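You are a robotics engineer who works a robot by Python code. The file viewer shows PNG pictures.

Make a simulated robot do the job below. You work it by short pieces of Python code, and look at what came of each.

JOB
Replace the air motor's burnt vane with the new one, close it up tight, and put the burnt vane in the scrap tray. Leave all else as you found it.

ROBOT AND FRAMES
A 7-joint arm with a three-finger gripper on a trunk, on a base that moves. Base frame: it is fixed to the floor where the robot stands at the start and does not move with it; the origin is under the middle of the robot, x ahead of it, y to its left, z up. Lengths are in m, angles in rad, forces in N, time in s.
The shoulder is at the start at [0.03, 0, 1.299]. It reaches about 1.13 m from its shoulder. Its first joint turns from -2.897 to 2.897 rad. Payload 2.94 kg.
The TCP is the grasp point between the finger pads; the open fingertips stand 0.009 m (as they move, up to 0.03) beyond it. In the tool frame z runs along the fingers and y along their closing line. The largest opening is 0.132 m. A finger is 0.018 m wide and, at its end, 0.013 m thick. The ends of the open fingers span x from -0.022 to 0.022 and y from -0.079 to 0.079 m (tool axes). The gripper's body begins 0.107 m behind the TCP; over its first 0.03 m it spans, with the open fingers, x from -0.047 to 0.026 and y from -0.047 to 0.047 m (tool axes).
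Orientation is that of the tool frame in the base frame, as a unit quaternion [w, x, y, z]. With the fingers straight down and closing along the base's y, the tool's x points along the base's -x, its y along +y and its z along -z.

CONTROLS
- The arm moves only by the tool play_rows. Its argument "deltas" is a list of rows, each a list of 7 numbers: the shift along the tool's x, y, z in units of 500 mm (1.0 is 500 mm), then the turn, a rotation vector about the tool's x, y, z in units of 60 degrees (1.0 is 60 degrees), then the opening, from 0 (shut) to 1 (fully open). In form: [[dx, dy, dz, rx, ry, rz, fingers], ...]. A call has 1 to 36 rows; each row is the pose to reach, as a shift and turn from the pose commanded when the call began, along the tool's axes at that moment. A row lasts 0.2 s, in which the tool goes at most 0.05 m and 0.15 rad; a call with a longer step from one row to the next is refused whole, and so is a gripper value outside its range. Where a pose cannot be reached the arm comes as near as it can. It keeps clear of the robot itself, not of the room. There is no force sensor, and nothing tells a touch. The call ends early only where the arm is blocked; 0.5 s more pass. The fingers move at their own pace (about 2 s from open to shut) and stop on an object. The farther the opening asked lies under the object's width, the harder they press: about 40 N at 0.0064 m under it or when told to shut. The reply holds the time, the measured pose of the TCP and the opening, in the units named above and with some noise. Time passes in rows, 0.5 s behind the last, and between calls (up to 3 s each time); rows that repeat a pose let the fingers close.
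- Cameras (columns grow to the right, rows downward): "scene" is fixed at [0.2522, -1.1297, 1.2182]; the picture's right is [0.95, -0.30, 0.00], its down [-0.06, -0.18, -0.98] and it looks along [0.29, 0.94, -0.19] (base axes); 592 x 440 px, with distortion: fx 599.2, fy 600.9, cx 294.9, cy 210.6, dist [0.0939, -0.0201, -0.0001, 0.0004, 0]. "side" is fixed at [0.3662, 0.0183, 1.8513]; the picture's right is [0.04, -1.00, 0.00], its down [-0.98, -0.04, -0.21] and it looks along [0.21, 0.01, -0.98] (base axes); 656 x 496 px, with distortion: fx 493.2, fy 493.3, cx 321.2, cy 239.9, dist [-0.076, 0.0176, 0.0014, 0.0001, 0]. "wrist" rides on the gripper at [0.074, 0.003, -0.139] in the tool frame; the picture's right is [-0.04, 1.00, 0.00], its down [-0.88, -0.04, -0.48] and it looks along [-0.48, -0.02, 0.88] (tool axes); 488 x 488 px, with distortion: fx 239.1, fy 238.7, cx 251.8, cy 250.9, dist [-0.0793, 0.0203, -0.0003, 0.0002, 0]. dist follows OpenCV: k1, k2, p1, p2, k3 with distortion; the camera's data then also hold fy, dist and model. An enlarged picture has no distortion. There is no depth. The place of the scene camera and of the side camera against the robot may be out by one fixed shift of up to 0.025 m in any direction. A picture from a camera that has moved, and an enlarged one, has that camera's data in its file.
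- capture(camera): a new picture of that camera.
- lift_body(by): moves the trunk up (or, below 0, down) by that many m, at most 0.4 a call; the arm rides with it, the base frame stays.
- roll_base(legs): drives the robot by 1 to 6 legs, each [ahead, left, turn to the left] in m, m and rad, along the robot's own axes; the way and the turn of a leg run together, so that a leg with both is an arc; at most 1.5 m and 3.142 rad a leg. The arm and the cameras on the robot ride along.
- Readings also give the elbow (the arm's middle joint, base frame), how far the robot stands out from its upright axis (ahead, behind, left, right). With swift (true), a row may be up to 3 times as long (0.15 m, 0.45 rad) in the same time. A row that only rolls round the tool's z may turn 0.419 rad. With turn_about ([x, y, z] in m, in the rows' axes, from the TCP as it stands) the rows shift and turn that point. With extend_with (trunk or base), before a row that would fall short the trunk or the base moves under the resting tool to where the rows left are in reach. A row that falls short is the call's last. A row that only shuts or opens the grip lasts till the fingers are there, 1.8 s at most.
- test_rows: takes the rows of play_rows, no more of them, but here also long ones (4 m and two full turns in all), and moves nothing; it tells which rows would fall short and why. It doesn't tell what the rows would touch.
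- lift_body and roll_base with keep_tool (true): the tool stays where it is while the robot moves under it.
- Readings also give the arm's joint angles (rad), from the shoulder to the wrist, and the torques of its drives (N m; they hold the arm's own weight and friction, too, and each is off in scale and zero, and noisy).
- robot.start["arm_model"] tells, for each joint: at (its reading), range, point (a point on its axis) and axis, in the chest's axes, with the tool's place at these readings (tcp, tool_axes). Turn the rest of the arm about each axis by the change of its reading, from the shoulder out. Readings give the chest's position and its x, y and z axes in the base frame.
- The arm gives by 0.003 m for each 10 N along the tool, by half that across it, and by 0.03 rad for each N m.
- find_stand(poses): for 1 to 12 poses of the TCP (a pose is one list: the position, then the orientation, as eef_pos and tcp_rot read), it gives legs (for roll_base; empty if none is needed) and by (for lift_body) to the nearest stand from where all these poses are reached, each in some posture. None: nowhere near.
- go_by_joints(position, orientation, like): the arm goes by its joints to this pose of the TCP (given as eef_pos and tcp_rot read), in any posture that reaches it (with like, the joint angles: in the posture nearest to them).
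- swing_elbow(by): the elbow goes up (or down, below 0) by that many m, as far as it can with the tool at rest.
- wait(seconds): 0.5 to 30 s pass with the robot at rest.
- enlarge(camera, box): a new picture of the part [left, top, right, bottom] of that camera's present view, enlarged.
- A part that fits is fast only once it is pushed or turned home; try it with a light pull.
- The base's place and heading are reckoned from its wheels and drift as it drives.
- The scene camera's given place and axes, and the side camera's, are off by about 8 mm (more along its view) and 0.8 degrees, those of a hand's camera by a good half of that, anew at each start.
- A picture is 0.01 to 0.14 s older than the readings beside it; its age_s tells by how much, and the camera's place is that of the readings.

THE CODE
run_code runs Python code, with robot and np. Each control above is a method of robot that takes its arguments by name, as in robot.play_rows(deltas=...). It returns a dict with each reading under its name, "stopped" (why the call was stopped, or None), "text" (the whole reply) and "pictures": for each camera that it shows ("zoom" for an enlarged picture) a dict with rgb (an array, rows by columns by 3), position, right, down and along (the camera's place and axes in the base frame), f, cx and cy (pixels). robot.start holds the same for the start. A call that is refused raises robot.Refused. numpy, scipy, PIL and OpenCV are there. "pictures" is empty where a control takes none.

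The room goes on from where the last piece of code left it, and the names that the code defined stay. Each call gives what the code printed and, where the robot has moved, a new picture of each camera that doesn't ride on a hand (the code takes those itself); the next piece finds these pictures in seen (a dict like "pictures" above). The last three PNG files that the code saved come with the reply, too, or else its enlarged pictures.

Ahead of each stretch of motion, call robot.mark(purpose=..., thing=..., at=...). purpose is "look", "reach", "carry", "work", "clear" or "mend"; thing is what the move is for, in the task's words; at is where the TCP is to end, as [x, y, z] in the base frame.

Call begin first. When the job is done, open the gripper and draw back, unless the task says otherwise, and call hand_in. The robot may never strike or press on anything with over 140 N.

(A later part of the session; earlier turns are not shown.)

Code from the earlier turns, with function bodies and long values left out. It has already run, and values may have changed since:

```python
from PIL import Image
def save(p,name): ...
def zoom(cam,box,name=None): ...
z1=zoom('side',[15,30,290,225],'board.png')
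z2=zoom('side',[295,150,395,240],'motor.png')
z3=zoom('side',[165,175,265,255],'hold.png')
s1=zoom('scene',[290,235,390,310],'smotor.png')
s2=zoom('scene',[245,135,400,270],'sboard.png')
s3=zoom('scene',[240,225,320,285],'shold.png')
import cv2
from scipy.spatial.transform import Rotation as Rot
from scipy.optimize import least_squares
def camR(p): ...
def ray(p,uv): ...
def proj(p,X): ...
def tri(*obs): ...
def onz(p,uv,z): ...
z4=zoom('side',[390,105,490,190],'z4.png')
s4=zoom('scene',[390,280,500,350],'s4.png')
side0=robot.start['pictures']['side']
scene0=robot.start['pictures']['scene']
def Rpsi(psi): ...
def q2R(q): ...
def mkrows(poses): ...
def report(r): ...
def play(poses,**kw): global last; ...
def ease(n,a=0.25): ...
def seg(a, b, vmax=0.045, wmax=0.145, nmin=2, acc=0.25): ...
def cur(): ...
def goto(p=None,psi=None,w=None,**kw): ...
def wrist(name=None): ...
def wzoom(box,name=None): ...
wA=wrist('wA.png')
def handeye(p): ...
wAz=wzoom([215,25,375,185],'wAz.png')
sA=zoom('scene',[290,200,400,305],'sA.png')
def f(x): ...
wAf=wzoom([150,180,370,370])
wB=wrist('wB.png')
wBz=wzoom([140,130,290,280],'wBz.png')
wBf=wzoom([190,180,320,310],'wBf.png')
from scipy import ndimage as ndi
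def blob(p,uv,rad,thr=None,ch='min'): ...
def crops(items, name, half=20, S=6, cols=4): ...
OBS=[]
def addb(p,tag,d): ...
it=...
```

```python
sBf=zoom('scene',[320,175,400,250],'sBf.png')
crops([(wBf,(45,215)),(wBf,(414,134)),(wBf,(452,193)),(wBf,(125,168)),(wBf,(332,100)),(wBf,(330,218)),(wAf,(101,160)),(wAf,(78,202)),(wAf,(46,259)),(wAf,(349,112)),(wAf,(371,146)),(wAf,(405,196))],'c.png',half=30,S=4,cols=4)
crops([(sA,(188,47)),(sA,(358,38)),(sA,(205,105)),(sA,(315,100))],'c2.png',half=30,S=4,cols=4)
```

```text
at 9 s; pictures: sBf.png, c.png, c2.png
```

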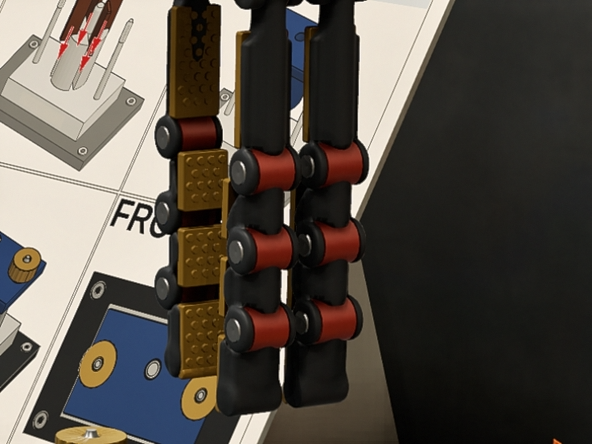

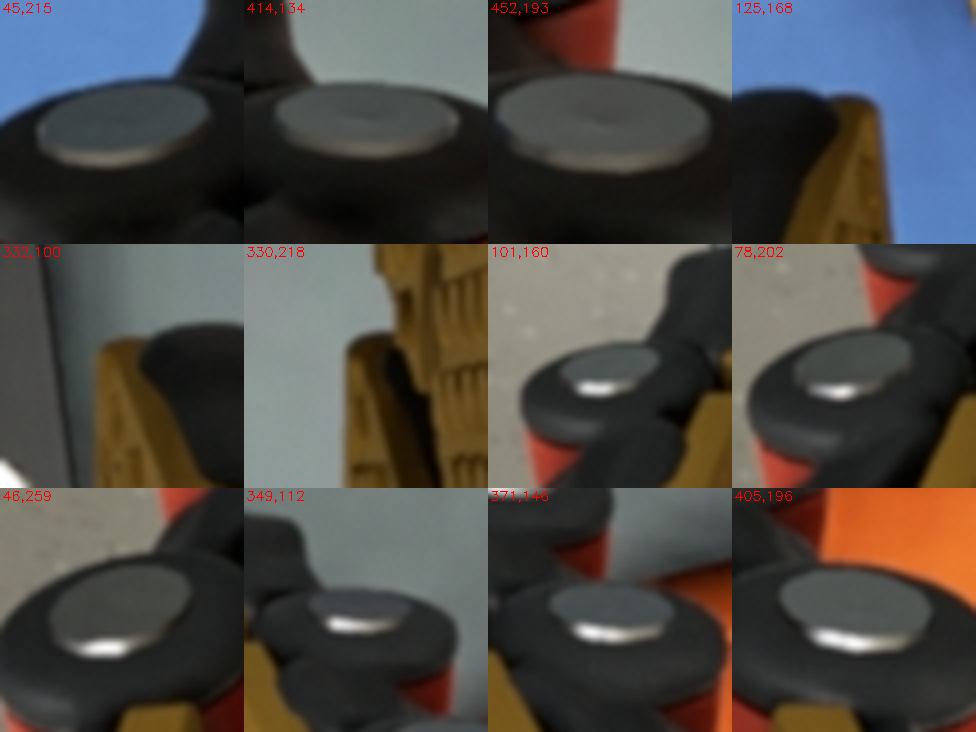

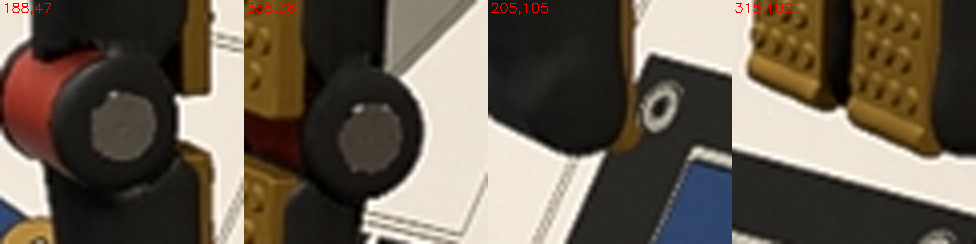

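```python
HE_t0=np.array([0.074,0.003,-0.139])
HE_R0=Rot.from_matrix(np.array([handeye(wA)[1],handeye(wB)[1]])).mean().as_matrix()
def tool_from_cam(p):
    Rc=Rot.from_matrix(camR(p)).as_matrix(); R=Rc.T@HE_R0; return np.array(p['position'])-R@HE_t0,R
VIEWS={'A':wA,'B':wB}
def vname(p):
    for k,v in VIEWS.items():
        if np.allclose(v['position'],p['position'],atol=3e-4) and np.allclose(v['right'],p['right'],atol=3e-3): return k
FOBS=[ # cam,pic,view,(xa,xc),side,feature,uv   x = xa*a+xc
('w',wBf,'B',(1,0),-1,'p1',(45.3,214)),('w',wBf,'B',(1,.013),1,'p1',(414.3,132.8)),('w',wBf,'B',(1,.013),1,'p2',(450,191.5)),
('w',wAf,'A',(1,0),-1,'p1',(101,160.3)),('w',wAf,'A',(1,0),-1,'p2',(77.7,201.3)),('w',wAf,'A',(1,0),-1,'p3',(45.7,257.5)),
('w',wAf,'A',(1,.013),1,'p1',(347.3,111)),('w',wAf,'A',(1,.013),1,'p2',(371.5,145)),('w',wAf,'A',(1,.013),1,'p3',(405.2,194.5)),
('scene',sA,'A',(-1,0),-1,'p1',(188.3,47.7)),('scene',sA,'A',(-1,-.013),1,'p1',(359.3,41.5)),
('scene',sBf,'B',(-1,0),-1,'p1',(164,290)),('scene',sBf,'B',(-1,0),-1,'p2',(163,213)),('scene',sBf,'B',(-1,0),-1,'p3',(163,136)),
('scene',sBf,'B',(-1,-.013),1,'p1',(233,330)),('scene',sBf,'B',(-1,-.013),1,'p2',(236,250)),('scene',sBf,'B',(-1,-.013),1,'p3',(238,171)),
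('scene',sBf,'B',(-1,.013),1,'p1',(301,323)),('scene',sBf,'B',(-1,.013),1,'p2',(304,245)),('scene',sBf,'B',(-1,.013),1,'p3',(306,167)),
('w',wBf,'B',(0,.009),-1,'tip',(132.5,163)),('w',wBf,'B',(0,.022),1,'tip',(327,96)),('w',wBf,'B',(0,-.004),1,'tip',(326,214)),
('scene',sA,'A',(0,-.022),1,'tip',(334.5,107.7)),('scene',sA,'A',(0,.022),1,'tip',(288.5,87.5)),('scene',sA,'A',(0,-.009),-1,'tip',(211.7,111.5)),
('w',wAf,'A',(0,.009),-1,'tip',(154,131)),('w',wAf,'A',(0,.022),1,'tip',(294,91)),('w',wAf,'A',(0,-.004),1,'tip',(293,159)),
]
FREE=[('side',z4,'tNL',(199,394)),('side',z4,'tNR',(522,305)),('side',z4,'tFR',(436,79)),('side',z4,'tFL',(122,162)),
('scene',s4,'tNL',(50,153)),('scene',s4,'tNR',(334,265)),('scene',s4,'tFR',(530,203)),('scene',s4,'tFL',(238,103)),
('side',z3,'vane',(380,145)),('scene',s3,'vane',(400,149)),('side',z1,'bTR',(560,51)),('scene',s2,'bTR',(533,67)),('side',z1,'bTL',(20,192)),('scene',s2,'bTL',(201,29))]
class Par:
    def __init__(s): s.d={}; s.n=0; s.x0=[]; s.sig=[]
    def add(s,k,v,sig):
        v=np.atleast_1d(np.array(v,float))
        if k in s.d: return
        s.d[k]=slice(s.n,s.n+len(v)); s.n+=len(v); s.x0+=list(v); s.sig+=list(np.broadcast_to(sig,v.shape))
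def motor_pts(m):
    cx,cy,cz,yaw,sx,sy,sd,sv,sh,hv,hh,hu=m
    Rm=Rot.from_euler('z',yaw).as_matrix(); o=np.array([cx,cy,cz])   # motor x: away from the robot, y: to the left
    L={'scrNL':(-sx,sy,0),'scrNR':(-sx,-sy,0),'scrFL':(sx,sy,0),'scrFR':(sx,-sy,0),'studL':(sv,sd,sh),'studR':(sv,-sd,sh),'shaft':(hv,hu,hh)}
    return {k:o+Rm@np.array(v) for k,v in L.items()}
def withpose(p,pos,Rc):
    q=dict(p); q['position']=pos; q['right'],q['down'],q['along']=Rc; return q
def prior_tool(v):
    t1,R1=v['meas']; t2,R2=tool_from_cam(v)
    return (t1+t2)/2,Rot.from_matrix(np.array([R1,R2])).mean().as_matrix()
def BA(verbose=True):
    global SOL,CAL
    P=Par()
    P.add('shift',[0,0,0],0.015)
    for c in('side','scene'): P.add(c+'t',[0,0,0],0.008); P.add(c+'r',[0,0,0],0.012)
    P.add('het',[0,0,0],0.004); P.add('her',[0,0,0],0.007)
    P.add('m',[0.696,-0.011,0.825,0.305,0.036,0.063,0.04,0,0.081,0.006,0.075,0],[.05]*3+[.1]+[.01]*8)
    P.add('a',[0.011],0.003)
    for k in VIEWS: P.add('vt'+k,[0,0,0],0.0009); P.add('vr'+k,[0,0,0],0.0012)
    for c,p,v,xx,sd,ft,uv in FOBS:
        w=VIEWS[v]['cmd']['w']
        P.add(ft+v,[w/2+(0 if ft=='tip' else .01),{'tip':.028,'p1':0,'p2':-.02,'p3':-.045}[ft]],[0.0005 if ft=='tip' else .02,.004 if ft=='tip' else .02])
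    for c,p,k,uv in FREE: P.add('f'+k,onz(p,uv,0.85) if c=='side' else [0.75,0,0.85],1.)
    x0=np.array(P.x0); sig=np.array(P.sig); PT={k:prior_tool(v) for k,v in VIEWS.items()}
    def unpack(x):
        g=lambda k:x[P.d[k]]
        fx={c:(b['position']+g('shift')+g(c+'t'),Rot.from_matrix(camR(b)).as_matrix()@Rot.from_rotvec(g(c+'r')).as_matrix().T) for c,b in(('side',side0),('scene',scene0))}
        het=HE_t0+g('het'); heR=HE_R0@Rot.from_rotvec(g('her')).as_matrix().T
        T={k:(PT[k][0]+g('vt'+k),Rot.from_rotvec(g('vr'+k)).as_matrix()@PT[k][1]) for k in VIEWS}
        return g,fx,het,heR,T
    VN={id(p):vname(p) for c,p,k,uv in OBS+FREE if c=='w'}
    def res(x,parts=False):
        g,fx,het,heR,T=unpack(x); M=motor_pts(g('m')); out=[];lab=[]
        def cam(c,p,v):
            if c!='w': return withpose(p,*fx[c])
            t,R=T[v]; return withpose(p,t+R@het,heR@R.T)
        for c,p,k,uv in OBS: out.append((proj(cam(c,p,VN.get(id(p))),M[k])-uv)/0.5); lab.append((c,VN.get(id(p)),k))
        for c,p,k,uv in FREE: out.append((proj(cam(c,p,VN.get(id(p))),g('f'+k))-uv)/2.5); lab.append((c,k))
        for c,p,v,xx,sd,ft,uv in FOBS:
            t,R=T[v]; y,z=g(ft+v); X=t+R@np.array([xx[0]*g('a')[0]+xx[1],sd*y,z])
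            out.append((proj(cam(c,p,v),X)-uv)/(2.5 if ft=='tip' else 1.0)); lab.append((c,v,ft,sd))
        if parts: return list(zip(lab,out))
        return np.concatenate(out+[(x-x0)/sig])
    s=least_squares(res,x0,x_scale=np.minimum(sig,0.01),loss='soft_l1',f_scale=2.)
    cov=np.linalg.inv(s.jac.T@s.jac); sd_=np.sqrt(np.diag(cov))
    g,fx,het,heR,T=unpack(s.x)
    CAL=dict(fx=fx,het=het,heR=heR,T=T,M=motor_pts(g('m')),m=g('m').copy(),g=g)
    if verbose:
        print('cost',s.cost)
        for k in P.d:
            if k[0]!='f': print(k,s.x[P.d[k]],'+-',sd_[P.d[k]])
        for l,o in res(s.x,True):
            if np.abs(o).max()>2: print('  res',l,o.round(1))
        for k in('studL','studR','shaft'): print(k,CAL['M'][k])
        for k,v in VIEWS.items(): print(k,'true-cmd',(T[k][0]-v['cmd']['p'])*1e3,'true-meas',(T[k][0]-v['meas'][0])*1e3,'true-cam',(T[k][0]-tool_from_cam(v)[0])*1e3)
BA()
```

```text
cost 16.593300832764324
shift [0.0132 0.0032 0.0015] +- [0.006  0.006  0.0068]
sidet [ 0.002   0.0029 -0.0062] +- [0.0058 0.0062 0.0063]
sider [0.0075 0.0001 0.0033] +- [0.002  0.0026 0.0027]
scenet [ 0.0015 -0.002   0.0067] +- [0.0058 0.0064 0.0062]
scener [-0.0019 -0.0003  0.0097] +- [0.0019 0.0018 0.0024]
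het [ 0.0022  0.001  -0.0038] +- [0.0006 0.0003 0.0025]
her [ 0.0016  0.0052 -0.003 ] +- [0.0014 0.0019 0.0022]
m [ 0.6963 -0.0066  0.8257  0.3161  0.036   0.0629  0.04    0.0002  0.0824  0.0055  0.0772 -0.    ] +- [0.0007 0.0008 0.0027 0.0024 0.0002 0.0004 0.0002 0.0002 0.0005 0.0002 0.0005 0.0001]
a [0.0104] +- [0.0002]
vtA [ 0.0001  0.     -0.0004] +- [0.0007 0.0007 0.0007]
vrA [ 0.     -0.0003  0.    ] +- [0.0011 0.0012 0.0011]
vtB [-0.0001 -0.      0.0004] +- [0.0007 0.0007 0.0007]
vrB [-0.0002  0.0002 -0.0002] +- [0.0011 0.0011 0.0011]
p1B [0.0328 0.0027] +- [0.0002 0.0024]
p2B [ 0.0334 -0.0235] +- [0.0003 0.0024]
p1A [0.0379 0.0023] +- [0.0003 0.0024]
p2A [ 0.0386 -0.0234] +- [0.0003 0.0024]
p3A [ 0.0391 -0.0492] +- [0.0003 0.0024]
p3B [ 0.0339 -0.0495] +- [0.0004 0.0024]
tipB [0.0202 0.0294] +- [0.0003 0.0025]
tipA [0.0253 0.0308] +- [0.0004 0.0025]
studL [0.684  0.0314 0.9081]
studR [ 0.7089 -0.0445  0.9081]
shaft [ 0.7016 -0.0049  0.9029]
A true-cmd [-1.0624  1.7254  3.3079] true-meas [ 0.0376 -0.5746 -1.6921] true-cam [0.1619 0.6459 0.9086]
B true-cmd [-0.4609  1.4996  0.9669] true-meas [-0.4609  0.2996 -0.3331] true-cam [ 0.1738 -0.3966  1.1039]
at 9 s; pictures: none, as the robot has not moved
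```

```python
def cal(p,c):
    if c!='w': return withpose(p,*CAL['fx'][c])
    k=vname(p)
    t,R=CAL['T'][k] if k in CAL['T'] else prior_tool(p)
    return withpose(p,t+R@CAL['het'],CAL['heR']@R.T)
def M2W(v):
    m=CAL['m']; return np.array(v,float)@Rot.from_euler('z',m[3]).as_matrix().T+m[:3]
def W2M(X):
    m=CAL['m']; return (np.array(X,float)-m[:3])@Rot.from_euler('z',m[3]).as_matrix()
def circ(c,r,n=60):
    a=np.linspace(0,2*np.pi,n); return np.array(c)+np.c_[r*np.cos(a),r*np.sin(a),0*a]
def overlay(p,curves,name,S=2,box=None,col=(255,0,255)):
    im=np.asarray(p['rgb']).astype(np.uint8); o=np.zeros(2)
    if box is not None:
        box=[int(b) for b in box]; box[0]=max(box[0],0); box[1]=max(box[1],0); im=im[box[1]:box[3],box[0]:box[2]]; o=np.array(box[:2])
    im=np.ascontiguousarray(cv2.resize(im,None,fx=S,fy=S,interpolation=cv2.INTER_CUBIC))
    for c in curves:
        q=(np.atleast_2d(proj(p,c))-o+.5)*S-.5
        if len(q)==1: cv2.drawMarker(im,tuple(int(round(x)) for x in q[0]),col,cv2.MARKER_CROSS,11,1)
        else: cv2.polylines(im,[np.round(q*16).astype(np.int32)],False,col,1,cv2.LINE_AA,4)
    if name: Image.fromarray(im).save(name)
    return im
cz2,cs1,cA,cB=cal(z2,'side'),cal(s1,'scene'),cal(wAz,'w'),cal(wBz,'w')
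for n,o in {'lidNL':[(cz2,(226,334)),(cs1,(130,130)),(cA,(115,141)),(cB,(99,384))],'lidNR':[(cz2,(486,264)),(cs1,(308,195)),(cA,(185,444)),(cB,(388,336))],'lidFR':[(cz2,(442,122)),(cs1,(436,168)),(cA,(329,402)),(cB,(356,160))],'lidFL':[(cz2,(184,189)),(cA,(289,77)),(cB,(37,221))]}.items():
    X,e=tri(*o); print(n,X,W2M(X),e)
def nutc(c,ztop,r=0.0125,h=0.0105): return [circ([c[0],c[1],ztop],r),circ([c[0],c[1],ztop-h],r)]
cur_=[]
for k in('studL','studR'): c=CAL['M'][k]; cur_+=nutc(c,c[2]-0.0018)+[circ([c[0],c[1],c[2]-0.0165],0.006)]
overlay(cs1,cur_,'o1.png',S=3,box=[120,50,450,230]); overlay(cB,cur_,'o2.png',S=2,box=[20,150,420,400]);
```

```text
lidNL [0.6543 0.0314 0.8906] [-0.0282  0.0492  0.0649] [0.0003, 0.0, 0.0004, 0.0002]
lidNR [ 0.685  -0.0623  0.8902] [-0.0281 -0.0494  0.0646] [0.0007, 0.0007, 0.0003, 0.0003]
lidFR [ 0.7387 -0.0449  0.8904] [ 0.0284 -0.0496  0.0647] [0.0004, 0.0005, 0.0002, 0.0002]
lidFL [0.7083 0.0486 0.8913] [0.0285 0.0487 0.0657] [0.0005, 0.0002, 0.0006]
at 9 s; pictures: o1.png, o2.png
```

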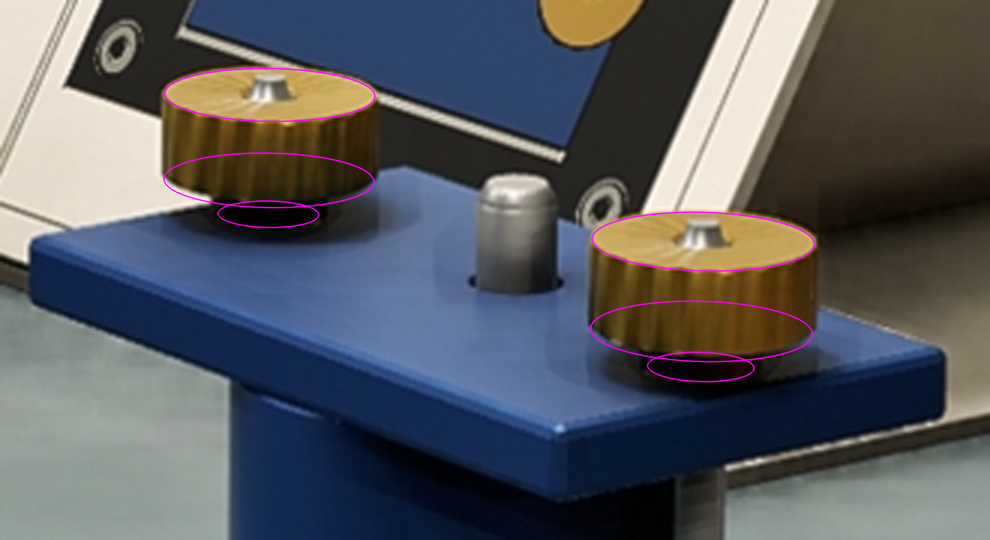

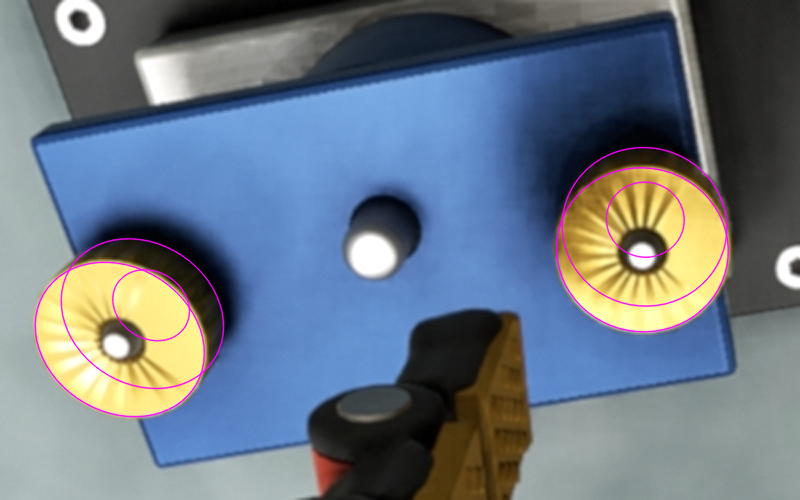

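```python
robot.mark(purpose='reach',thing="air motor's right nut",at=[0.7089,-0.0445,0.9255])
a=cur(); tgt=np.array([0.7094,-0.046,0.9248])
n=8; s=ease(n,0.4); poses=[]
for k in s:
    kk=min(1,k/0.5); kk=kk*kk*(3-2*kk)
    p=a[0]+(tgt-a[0])*np.array([kk,kk,k]); poses.append((p,a[1],0.04+(0.036-0.04)*min(1,k*5)))
poses=[(p,ps,0.036) for p,ps,w in poses]
r=play(poses)
wC=wrist(); VIEWS['C']=wC
wCz=wzoom([130,130,300,300],'wCz.png')
sC=zoom('scene',[295,220,395,305],'sC.png')
```

```text
t 11.0 stop None cmd [ 0.7094 -0.046   0.9248] -2.96 | meas [ 0.7075 -0.0458  0.926 ] err mm [-1.9  0.2  1.2] rot [-0.0025  0.0058 -0.0014] w 0.0363
   q [0.066, 0.784, 0.436, 1.246, -0.003, 0.677, 2.897] tau [-0.56, -38.94, -23.27, -8.61, -0.17, -0.22, -0.13] chest [0.0081, 0.0009, 1.2973]
at 11 s; pictures: scene, side, wCz.png, sC.png
```

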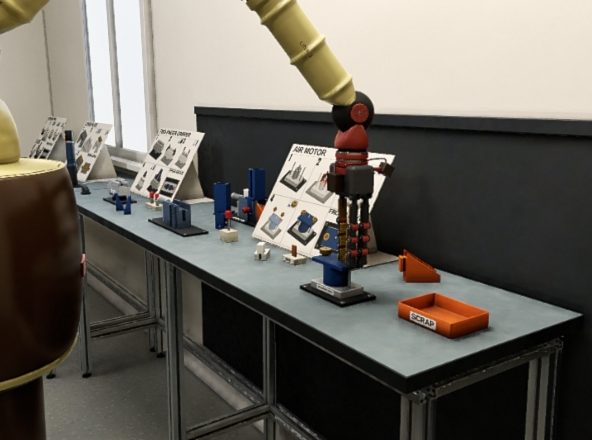

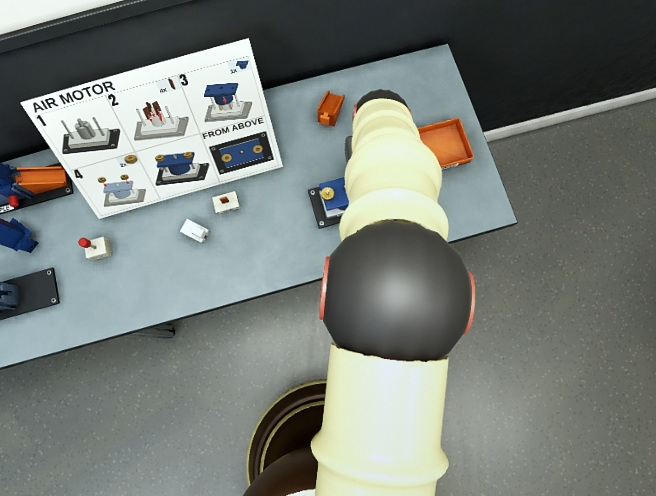

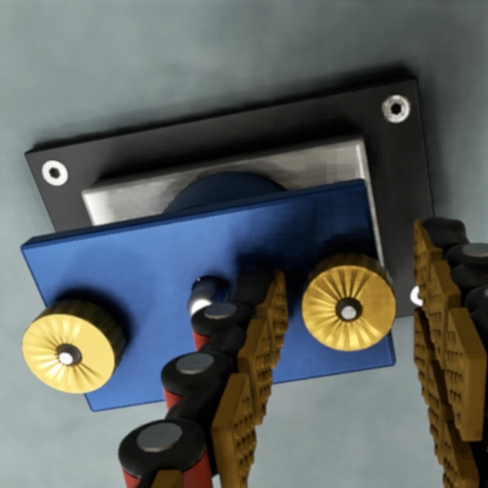

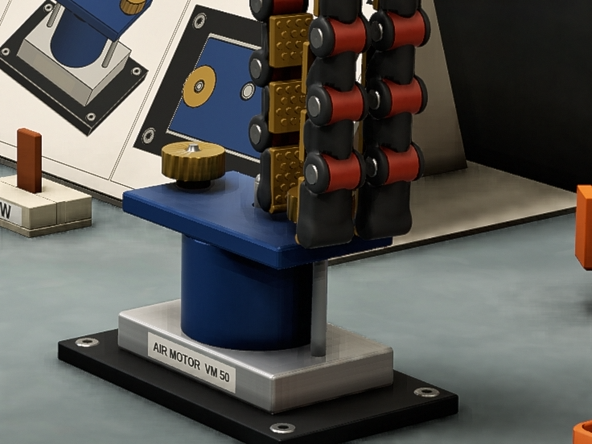

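```python
it=addb(wCz,'w',{'studL':((65,358),6,.75),'studR':((348,312),6,.75),'scrFL':((55,172),13,.5),'scrFR':((396,108),14,.4)})
FOBS+=[('w',wCz,'C',(1,0),-1,'p1',(220,311)),('w',wCz,'C',(1,0),-1,'p2',(194,364)),('w',wCz,'C',(1,0),-1,'p3',(159,435)),
('scene',sC,'C',(-1,0),-1,'p1',(254,133)),('scene',sC,'C',(-1,0),-1,'p2',(254,68)),('scene',sC,'C',(-1,-.013),1,'p1',(313,173)),('scene',sC,'C',(-1,-.013),1,'p2',(315,106)),('scene',sC,'C',(-1,-.013),1,'p3',(317,38))]
crops(it+[(o[1],o[6],[o[6]]) for o in FOBS[-8:]],'c.png',half=22,S=4,cols=6)
BA()
def intool(k,X): t,R=CAL['T'][k]; return R.T@(np.array(X)-t)*1e3
print('stud in tool mm',intool('C',CAL['M']['studR']))
```

```text
cost 22.231214797025252
shift [0.011  0.0023 0.0025] +- [0.0059 0.0061 0.0066]
sidet [ 0.0027  0.0044 -0.0048] +- [0.0057 0.0062 0.0061]
sider [ 0.0079 -0.0003  0.0017] +- [0.002  0.0025 0.0025]
scenet [ 0.0003 -0.0036  0.0056] +- [0.0057 0.0064 0.006 ]
scener [-0.0015 -0.0005  0.008 ] +- [0.0018 0.0016 0.0022]
het [ 0.0023  0.0011 -0.0041] +- [0.0005 0.0003 0.0025]
her [ 0.0017  0.0055 -0.0013] +- [0.0012 0.0018 0.002 ]
m [ 0.6962 -0.0064  0.8249  0.3145  0.0361  0.0631  0.0401  0.0001  0.0827  0.0055  0.0775 -0.    ] +- [0.0006 0.0006 0.0026 0.0021 0.0002 0.0003 0.0002 0.0001 0.0004 0.0002 0.0004 0.0001]
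a [0.0103] +- [0.0002]
vtA [-0.0003  0.     -0.0004] +- [0.0006 0.0006 0.0006]
vrA [-0.     -0.0004  0.0001] +- [0.0011 0.0011 0.001 ]
vtB [-0.0004 -0.      0.0002] +- [0.0006 0.0005 0.0006]
vrB [-0.0003 -0.0002 -0.0003] +- [0.001 0.001 0.001]
vtC [ 0.0007 -0.      0.0001] +- [0.0006 0.0005 0.0006]
vrC [0.     0.0006 0.0002] +- [0.001  0.0011 0.001 ]
p1B [0.0329 0.0029] +- [0.0002 0.0024]
p2B [ 0.0335 -0.0233] +- [0.0002 0.0024]
p1A [0.038  0.0026] +- [0.0003 0.0024]
p2A [ 0.0387 -0.0232] +- [0.0003 0.0024]
p3A [ 0.0393 -0.0491] +- [0.0003 0.0024]
p3B [ 0.0339 -0.0495] +- [0.0004 0.0024]
tipB [0.0202 0.0296] +- [0.0003 0.0025]
tipA [0.0254 0.0311] +- [0.0004 0.0024]
p1C [0.031  0.0021] +- [0.0003 0.0024]
p2C [ 0.0318 -0.0237] +- [0.0003 0.0024]
p3C [ 0.0323 -0.0491] +- [0.0003 0.0024]
studL [0.6839 0.0318 0.9076]
studR [ 0.7087 -0.0444  0.9076]
shaft [ 0.7014 -0.0047  0.9024]
A true-cmd [-1.4453  1.7364  3.2985] true-meas [-0.3453 -0.5636 -1.7015] true-cam [-0.221   0.6569  0.8992]
B true-cmd [-0.7306  1.5062  0.8185] true-meas [-0.7306  0.3062 -0.4815] true-cam [-0.0959 -0.39    0.9554]
C true-cmd [-1.6181  1.117   1.0443] true-meas [ 0.2819  0.917  -0.1557] true-cam [ 1.1007 -0.9457  0.4514]
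stud in tool mm [ 1.063  -0.3063 18.2394]
at 11 s; pictures: c.png
```

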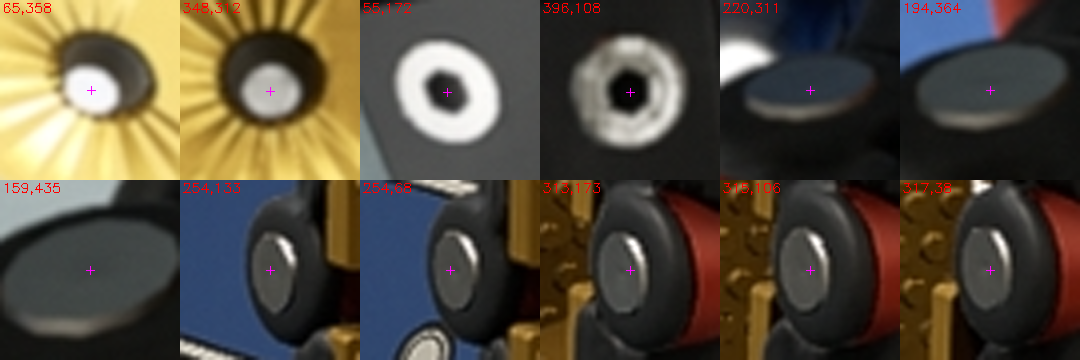

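```python
robot.mark(purpose='work',thing="air motor's right nut",at=[0.7087,-0.0444,0.926])
a=cur()
poses=[(a[0],a[1],0.0)]+seg((a[0],a[1],0.0),(a[0],2.83,0.0),wmax=0.41,acc=0.2)
print(len(poses),robot.test_rows(deltas=mkrows(poses))['text'])
r=play(poses)
wD=wrist(); VIEWS['D']=wD
wDz=wzoom([130,120,300,290],'wDz.png')
sD=zoom('scene',[295,220,395,305],'sD.png')
```

```text
18 every row is in reach
t 15.8 stop None cmd [ 0.7094 -0.046   0.9248] 2.83 | meas [ 0.7093 -0.0425  0.928 ] err mm [-0.1  3.5  3.2] rot [0.0023 0.0017 0.0063] w 0.0246
   q [0.066, 0.77, 0.459, 1.229, 0.005, 0.679, -2.904] tau [1.38, -35.42, -21.64, -8.26, -0.57, 0.27, -0.09] chest [0.0075, 0.001, 1.2973]
at 16 s; pictures: scene, side, wDz.png, sD.png
```

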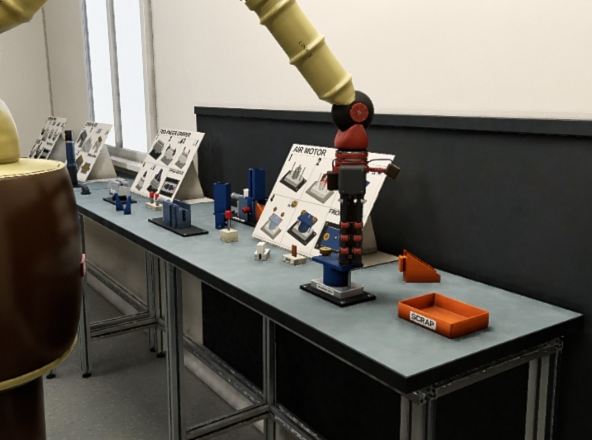

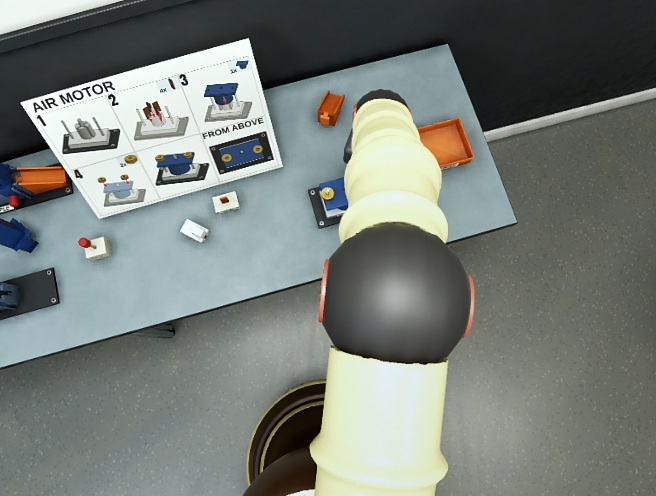

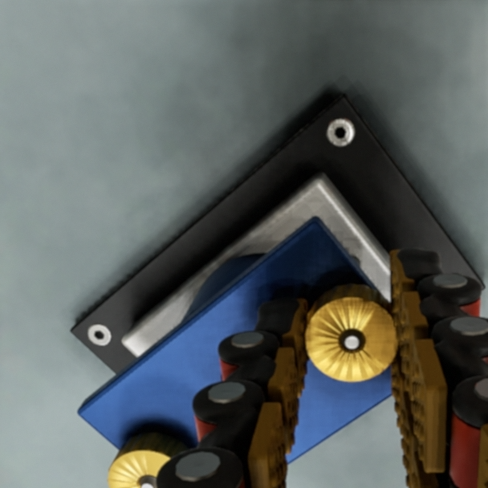

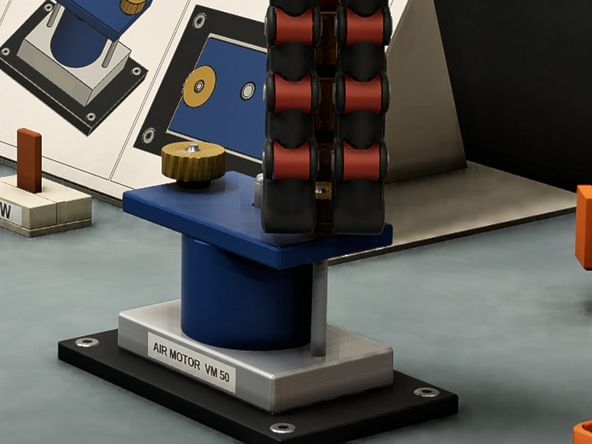

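```python
it=addb(wDz,'w',{'studR':((352,342),6,.75),'scrFL':((99,335),11,.5),'scrFR':((341,132),14,.4)})
wDn=wzoom([210,195,292,277],'wDn.png')
sDn=zoom('scene',[325,235,385,280],'sDn.png')
FOBS+=[('w',wDz,'D',(1,0),-1,'p1',(248,339)),('w',wDz,'D',(1,0),-1,'p2',(226,391)),('w',wDz,'D',(1,0),-1,'p3',(197,465)),('w',wDz,'D',(1,.013),1,'p1',(449,280))]
VIEWS['D']['cmd']['w']=0.0246
BA(False)
print(CAL['het'],CAL['M']['studR'])
for k in VIEWS: print(k,'stud in tool',intool(k,CAL['M']['studR']),(CAL['T'][k][0]-VIEWS[k]['cmd']['p'])*1e3)
def gold(p):
    hsv=cv2.cvtColor(np.asarray(p['rgb']).astype(np.uint8),cv2.COLOR_RGB2HSV); return hsv
cD=cal(wDn,'w'); c=CAL['M']['studR']
overlay(cD,[circ([c[0],c[1],c[2]-0.0018+0.0023],0.0127),circ([c[0],c[1],c[2]-0.0018+0.0023],0.0032),[c]],'o1.png',S=2);
```

```text
[ 0.0764  0.0041 -0.1431] [ 0.7087 -0.0442  0.9075]
A stud in tool [ 47.2432  54.0386 110.5983] [-1.4053  1.9573  3.3515]
B stud in tool [ 3.7827 -6.666  65.3161] [-0.7071  1.7152  0.8473]
C stud in tool [ 1.0985 -0.3373 18.3169] [-1.604   1.3451  1.0375]
D stud in tool [ 0.1994  0.548  19.5642] [-0.6983  2.377   2.2787]
at 16 s; pictures: wDn.png, sDn.png, o1.png
```

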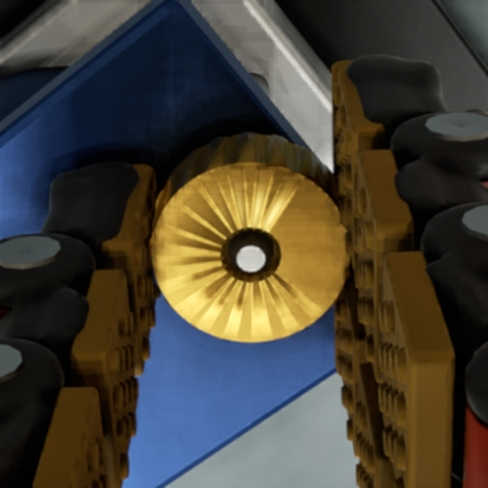

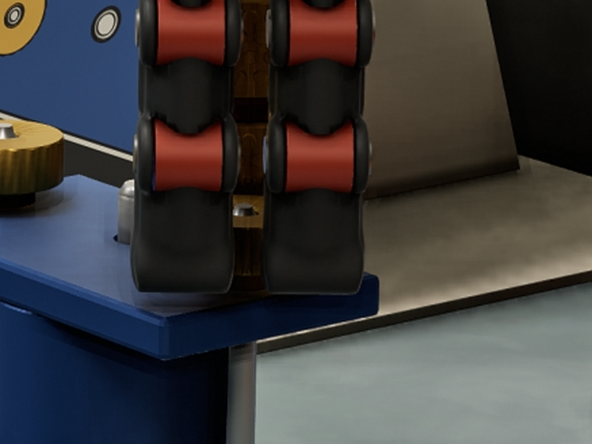

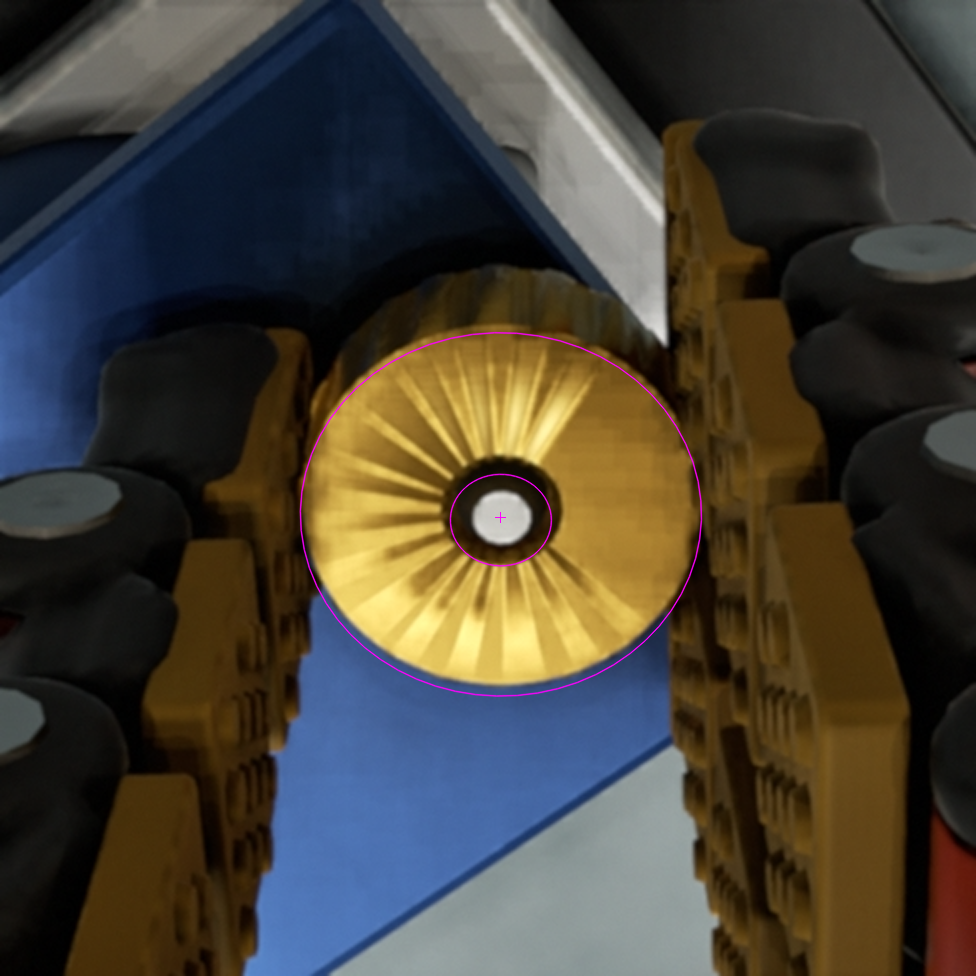

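```python
def toolcam(p):
    # the picture's camera in the tool frame
    return withpose(p,CAL['het'],CAL['heR'])
def edge_pts(p,c,r0,r1,angs,chan,sign):
    im=ndi.gaussian_filter(chan.astype(float),0.8); rr=np.arange(r0,r1,0.25); out=[]
    for a in angs:
        x=c[0]+rr*np.cos(a); y=c[1]+rr*np.sin(a); v=ndi.map_coordinates(im,[y,x],order=1,mode='nearest'); g=sign*np.gradient(v)
        g=ndi.gaussian_filter1d(g,2); i=g.argmax(); out.append((x[i],y[i]))
    return np.array(out)
def nut_hole(p,c0,scale=1.):
    im=np.asarray(p['rgb']).astype(float); ch=im[...,0]-im[...,2]
    c=np.array(c0,float)
    for it in range(2):
        e=edge_pts(p,c,18*scale,42*scale,np.linspace(0,2*np.pi,72,endpoint=False),ch,1)
        for k in range(3):
            el=cv2.fitEllipse(e.astype(np.float32)); c=np.array(el[0]); d=np.linalg.norm(e-c,axis=1); e=e[np.abs(d-np.median(d))<4*scale]
    return c,el[1]
def nut_state(p,name=None):
    im=np.asarray(p['rgb']).astype(float)
    # dark hole near the tool's axis
    g=proj(toolcam(p),[0,0.0005,0.0205]); c,ax=nut_hole(p,g)
    tip=blob(p,c,15,0.7)
    return c,ax,tip
c,ax,tip=nut_state(wDn); print(c,ax,tip)
def nut_above_tip(p,c,tip,ztool=0.0195):
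    tc=toolcam(p); T=onz(tc,tip,ztool); o,d=ray(tc,c); k=(T[0]-o[0])/d[0]; N=o+k*d
    return (T[2]-N[2])*1e3,T*1e3,N*1e3
print('now: nut top above stud tip (mm)',nut_above_tip(wDn,c,tip))
c0,ax0=nut_hole(wCz,(348,310),0.48); print(c0,ax0,'before',nut_above_tip(wCz,c0,blob(wCz,(348,312),6,.75),0.0183))
```

```text
[250.7791 254.9167] (53.49123001098633, 59.55647659301758) [250.4517 258.3945]
now: nut top above stud tip (mm) (np.float64(-1.0404382238099197), array([ 0.1789,  0.6107, 19.5   ]), array([ 0.1789,  0.6507, 20.5404]))
[348.4884 308.5995] (23.150663375854492, 26.351978302001953) before (np.float64(-2.475457329458836), array([ 1.0923, -0.3443, 18.3   ]), array([ 1.0923, -0.2872, 20.7755]))
at 16 s; pictures: none, as the robot has not moved
```

```python
PSI0,PSI1=-2.96,2.83
def rollseg(p0,p1,a,b,w,acc=0.12,wmax=0.415):
    return seg((np.array(p0),a,w),(np.array(p1),b,w),wmax=wmax,acc=acc)
def stroke(xy,zgrip,zclear,start,end,dz,wopen=0.033):
    a=cur(); sg=np.sign(start-a[1]); P=lambda z:np.array([xy[0],xy[1],z])
    poses=[(a[0],a[1],wopen)]
    poses+=[(P(zclear),a[1]+sg*0.14,wopen)]
    n=int(np.ceil((abs(start-a[1])-0.28)/0.415))
    poses+=[(P(zclear),ps,wopen) for ps in np.linspace(a[1]+sg*0.14,start-sg*0.14,n+1)[1:]]
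    poses+=[(P(zgrip),start,wopen),(P(zgrip),start,0.0)]
    sg=np.sign(end-start)
    poses+=[(P(zgrip+dz),start+sg*0.14,0.0)]
    n=int(np.ceil((abs(end-start)-0.34)/0.415))
    poses+=[(P(zgrip+dz),ps,0.0) for ps in np.linspace(start+sg*0.14,end-sg*0.2,n+1)[1:]]+[(P(zgrip+dz),end,0.0)]
    return poses
XYR=(0.7094,-0.0458)
robot.mark(purpose='work',thing="air motor's right nut",at=[0.7087,-0.0444,0.93])
poses=stroke(XYR,0.9275,0.9345,PSI0,PSI1,0.0018); print(len(poses))
r=play(poses)
def nutlook(name='n.png',zt=None):
    p=wzoom([210,195,292,277],name); c,ax,tip=nut_state(p)
    if zt is None: zt=prior_tool(p)[0][2]-0.9075
    print('hole',c,np.round(ax,1),'tip',tip,'zt',round(zt,4),'nut above tip',nut_above_tip(p,c,tip,zt)); return p
n2=nutlook(); sn2=zoom('scene',[305,232,385,292],'sn.png')
```

```text
34
t 24.6 stop None cmd [ 0.7094 -0.0458  0.9293] 2.83 | meas [ 0.7073 -0.0432  0.9294] err mm [-2.1  2.6  0.1] rot [0.0026 0.0036 0.0004] w 0.024
   q [0.066, 0.75, 0.49, 1.211, 0.005, 0.688, -2.902] tau [1.14, -40.11, -25.54, -11.28, -0.17, 0.07, 0.07] chest [0.008, 0.0007, 1.297]
hole [246.1846 248.2051] [52.5 59.4] tip [245.8527 248.2864] zt 0.0218 nut above tip (np.float64(-0.021044824863314382), array([ 0.5549,  0.0319, 21.8005]), array([ 0.5549,  0.0745, 21.8216]))
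at 25 s; pictures: scene, side, n.png, sn.png
```

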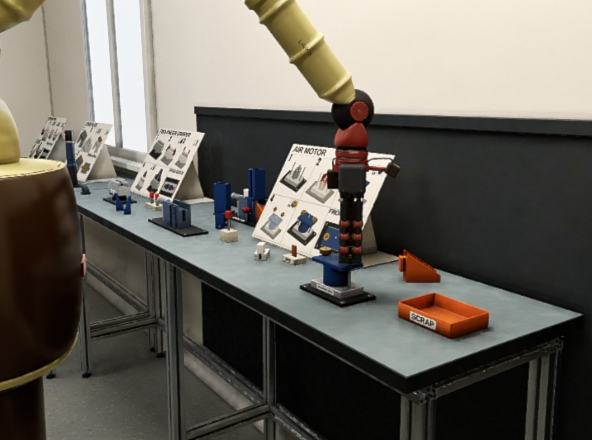

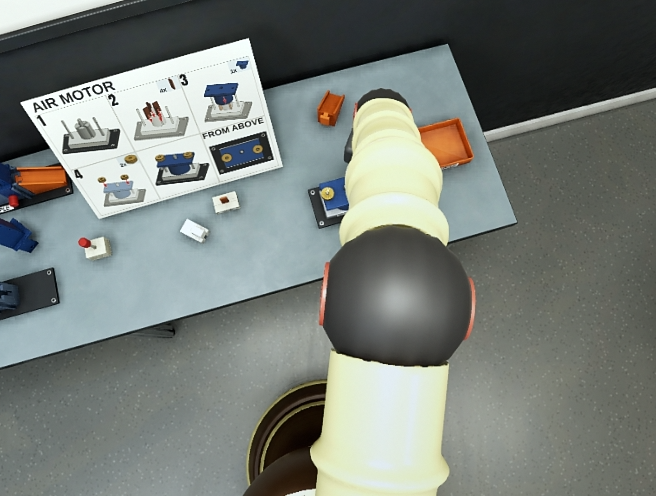

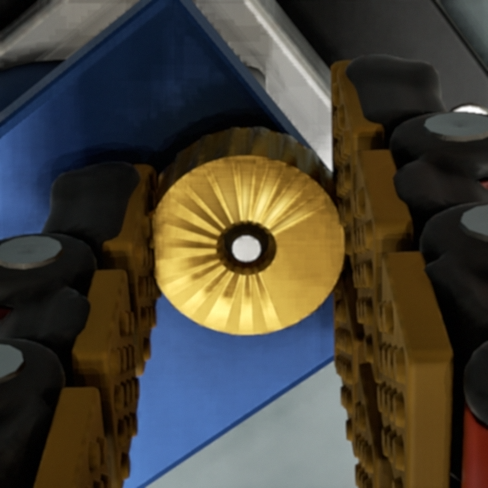

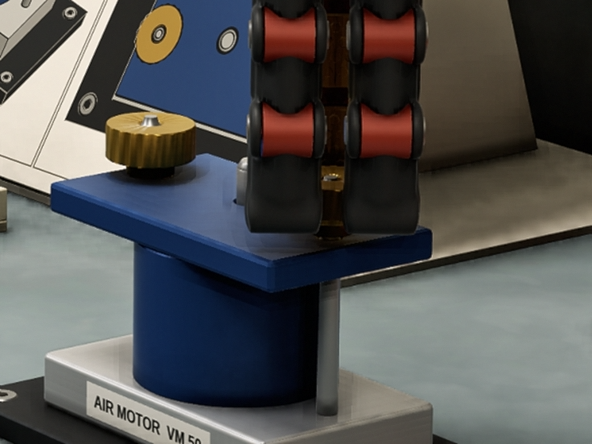

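```python
r=play(stroke(XYR,0.9288,0.935,PSI0,PSI1,0.0025))
n3=nutlook(); sn3=zoom('scene',[305,232,385,292],'sn.png')
```

```text
t 33.3 stop None cmd [ 0.7094 -0.0458  0.9313] 2.83 | meas [ 0.7083 -0.0439  0.9316] err mm [-1.1  1.9  0.3] rot [-0.001   0.0062  0.0004] w 0.024
   q [0.065, 0.763, 0.457, 1.234, -0.002, 0.684, -2.894] tau [0.39, -41.03, -23.28, -10.97, -0.13, 0.17, 0.07] chest [0.0082, 0.0008, 1.297]
hole [252.4005 249.1057] [51.6 57.5] tip [251.8227 245.6446] zt 0.0229 nut above tip (np.float64(1.071912282622406), array([ 0.3751,  0.79  , 22.9363]), array([ 0.3751,  0.8653, 21.8644]))
at 33 s; pictures: scene, side, n.png, sn.png
```

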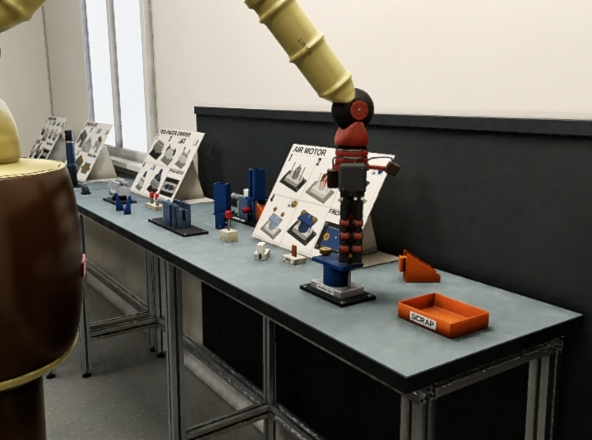

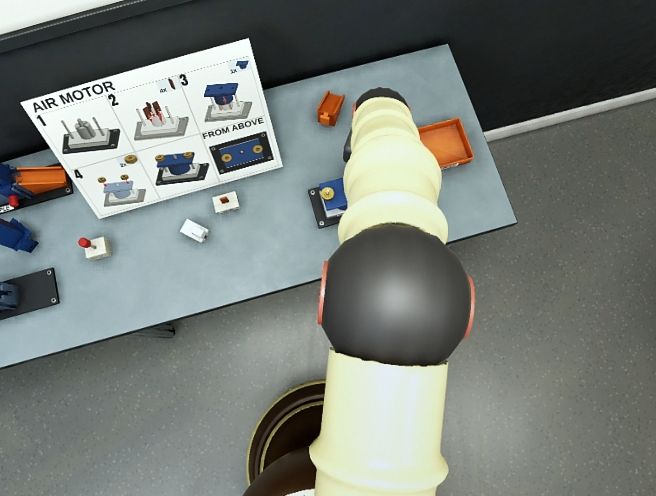

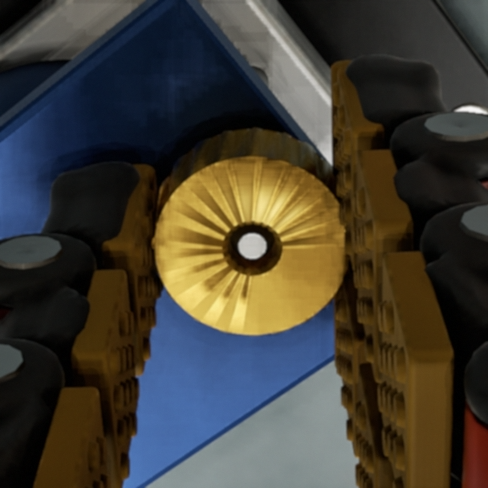

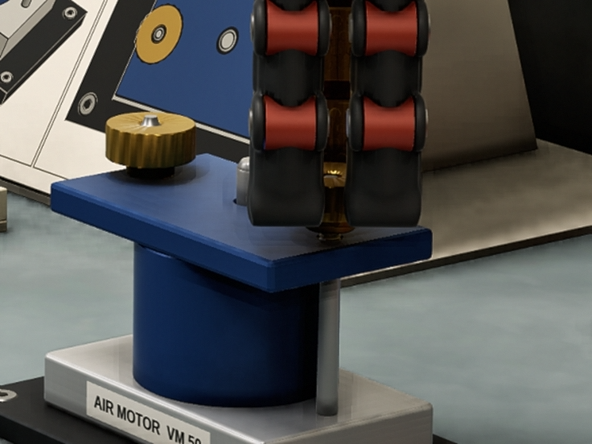

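```python
r=play(stroke(XYR,0.930,0.935,PSI0,PSI1,0.0025))
n4=nutlook(); sn4=zoom('scene',[305,232,385,292],'sn.png')
```

```text
t 41.9 stop None cmd [ 0.7094 -0.0458  0.9325] 2.83 | meas [ 0.7088 -0.044   0.9337] err mm [-0.6  1.8  1.2] rot [-0.002   0.0003  0.0023] w 0.0243
   q [0.066, 0.747, 0.489, 1.213, 0.003, 0.689, -2.902] tau [1.9, -38.47, -23.53, -9.55, -0.81, 0.11, -0.01] chest [0.0082, 0.0017, 1.2961]
hole [250.963  246.8094] [51.9 54.9] tip [249.5951 240.5109] zt 0.0256 nut above tip (np.float64(1.9890546481768911), array([-0.0987,  0.4759, 25.6089]), array([-0.0987,  0.658 , 23.6199]))
at 42 s; pictures: scene, side, n.png, sn.png
```

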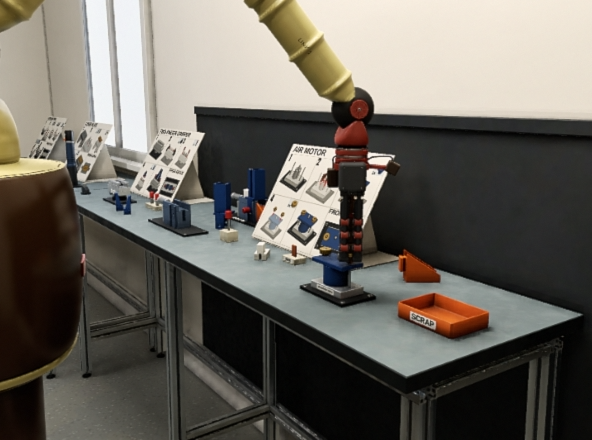

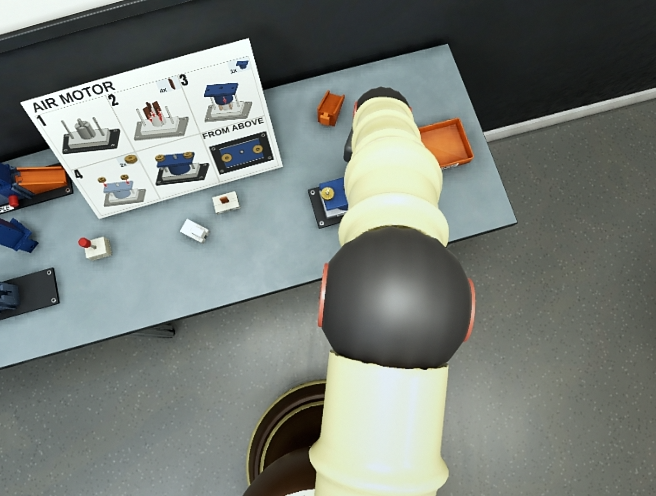

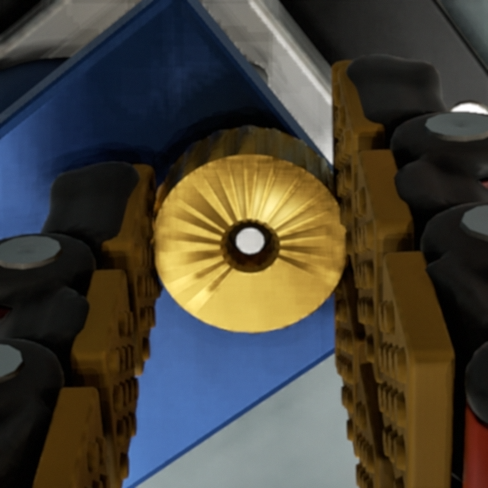

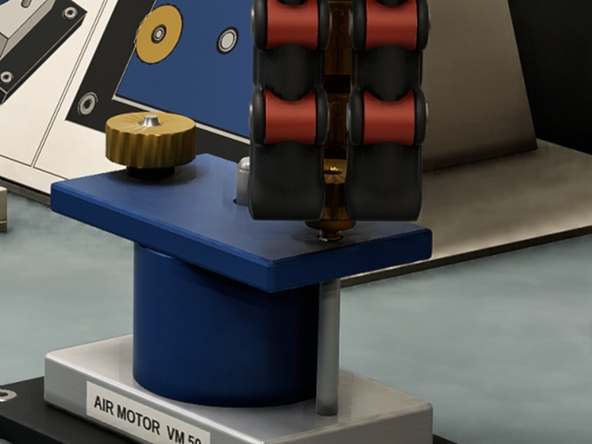

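```python
SN=[sn2,sn3,sn4]
def snstrip(name='sn.png',box=(295,120,375,255)):
    Image.fromarray(np.hstack([cv2.resize(np.asarray(s['rgb']).astype(np.uint8)[box[1]:box[3],box[0]:box[2]],None,fx=3,fy=3,interpolation=cv2.INTER_CUBIC) for s in SN[-5:]])).save(name)
r=play(stroke(XYR,0.931,0.935,PSI0,PSI1,0.0028))
n5=nutlook(); SN.append(zoom('scene',[305,232,385,292])); snstrip()
```

```text
t 51.0 stop None cmd [ 0.7094 -0.0458  0.9338] 2.83 | meas [ 0.7088 -0.0445  0.934 ] err mm [-0.6  1.3  0.2] rot [ 0.      0.     -0.0079] w 0.0243
   q [0.066, 0.747, 0.478, 1.225, 0.0, 0.686, -2.892] tau [0.5, -40.74, -24.66, -9.73, -0.27, 0.59, -0.08] chest [0.0103, -0.0001, 1.2977]
hole [245.8143 250.3117] [51.3 56.7] tip [245.8219 240.5196] zt 0.0258 nut above tip (np.float64(3.056045071205049), array([-0.1818, -0.0232, 25.835 ]), array([-0.1818, -0.0099, 22.779 ]))
at 51 s; pictures: scene, side, n.png, sn.png
```

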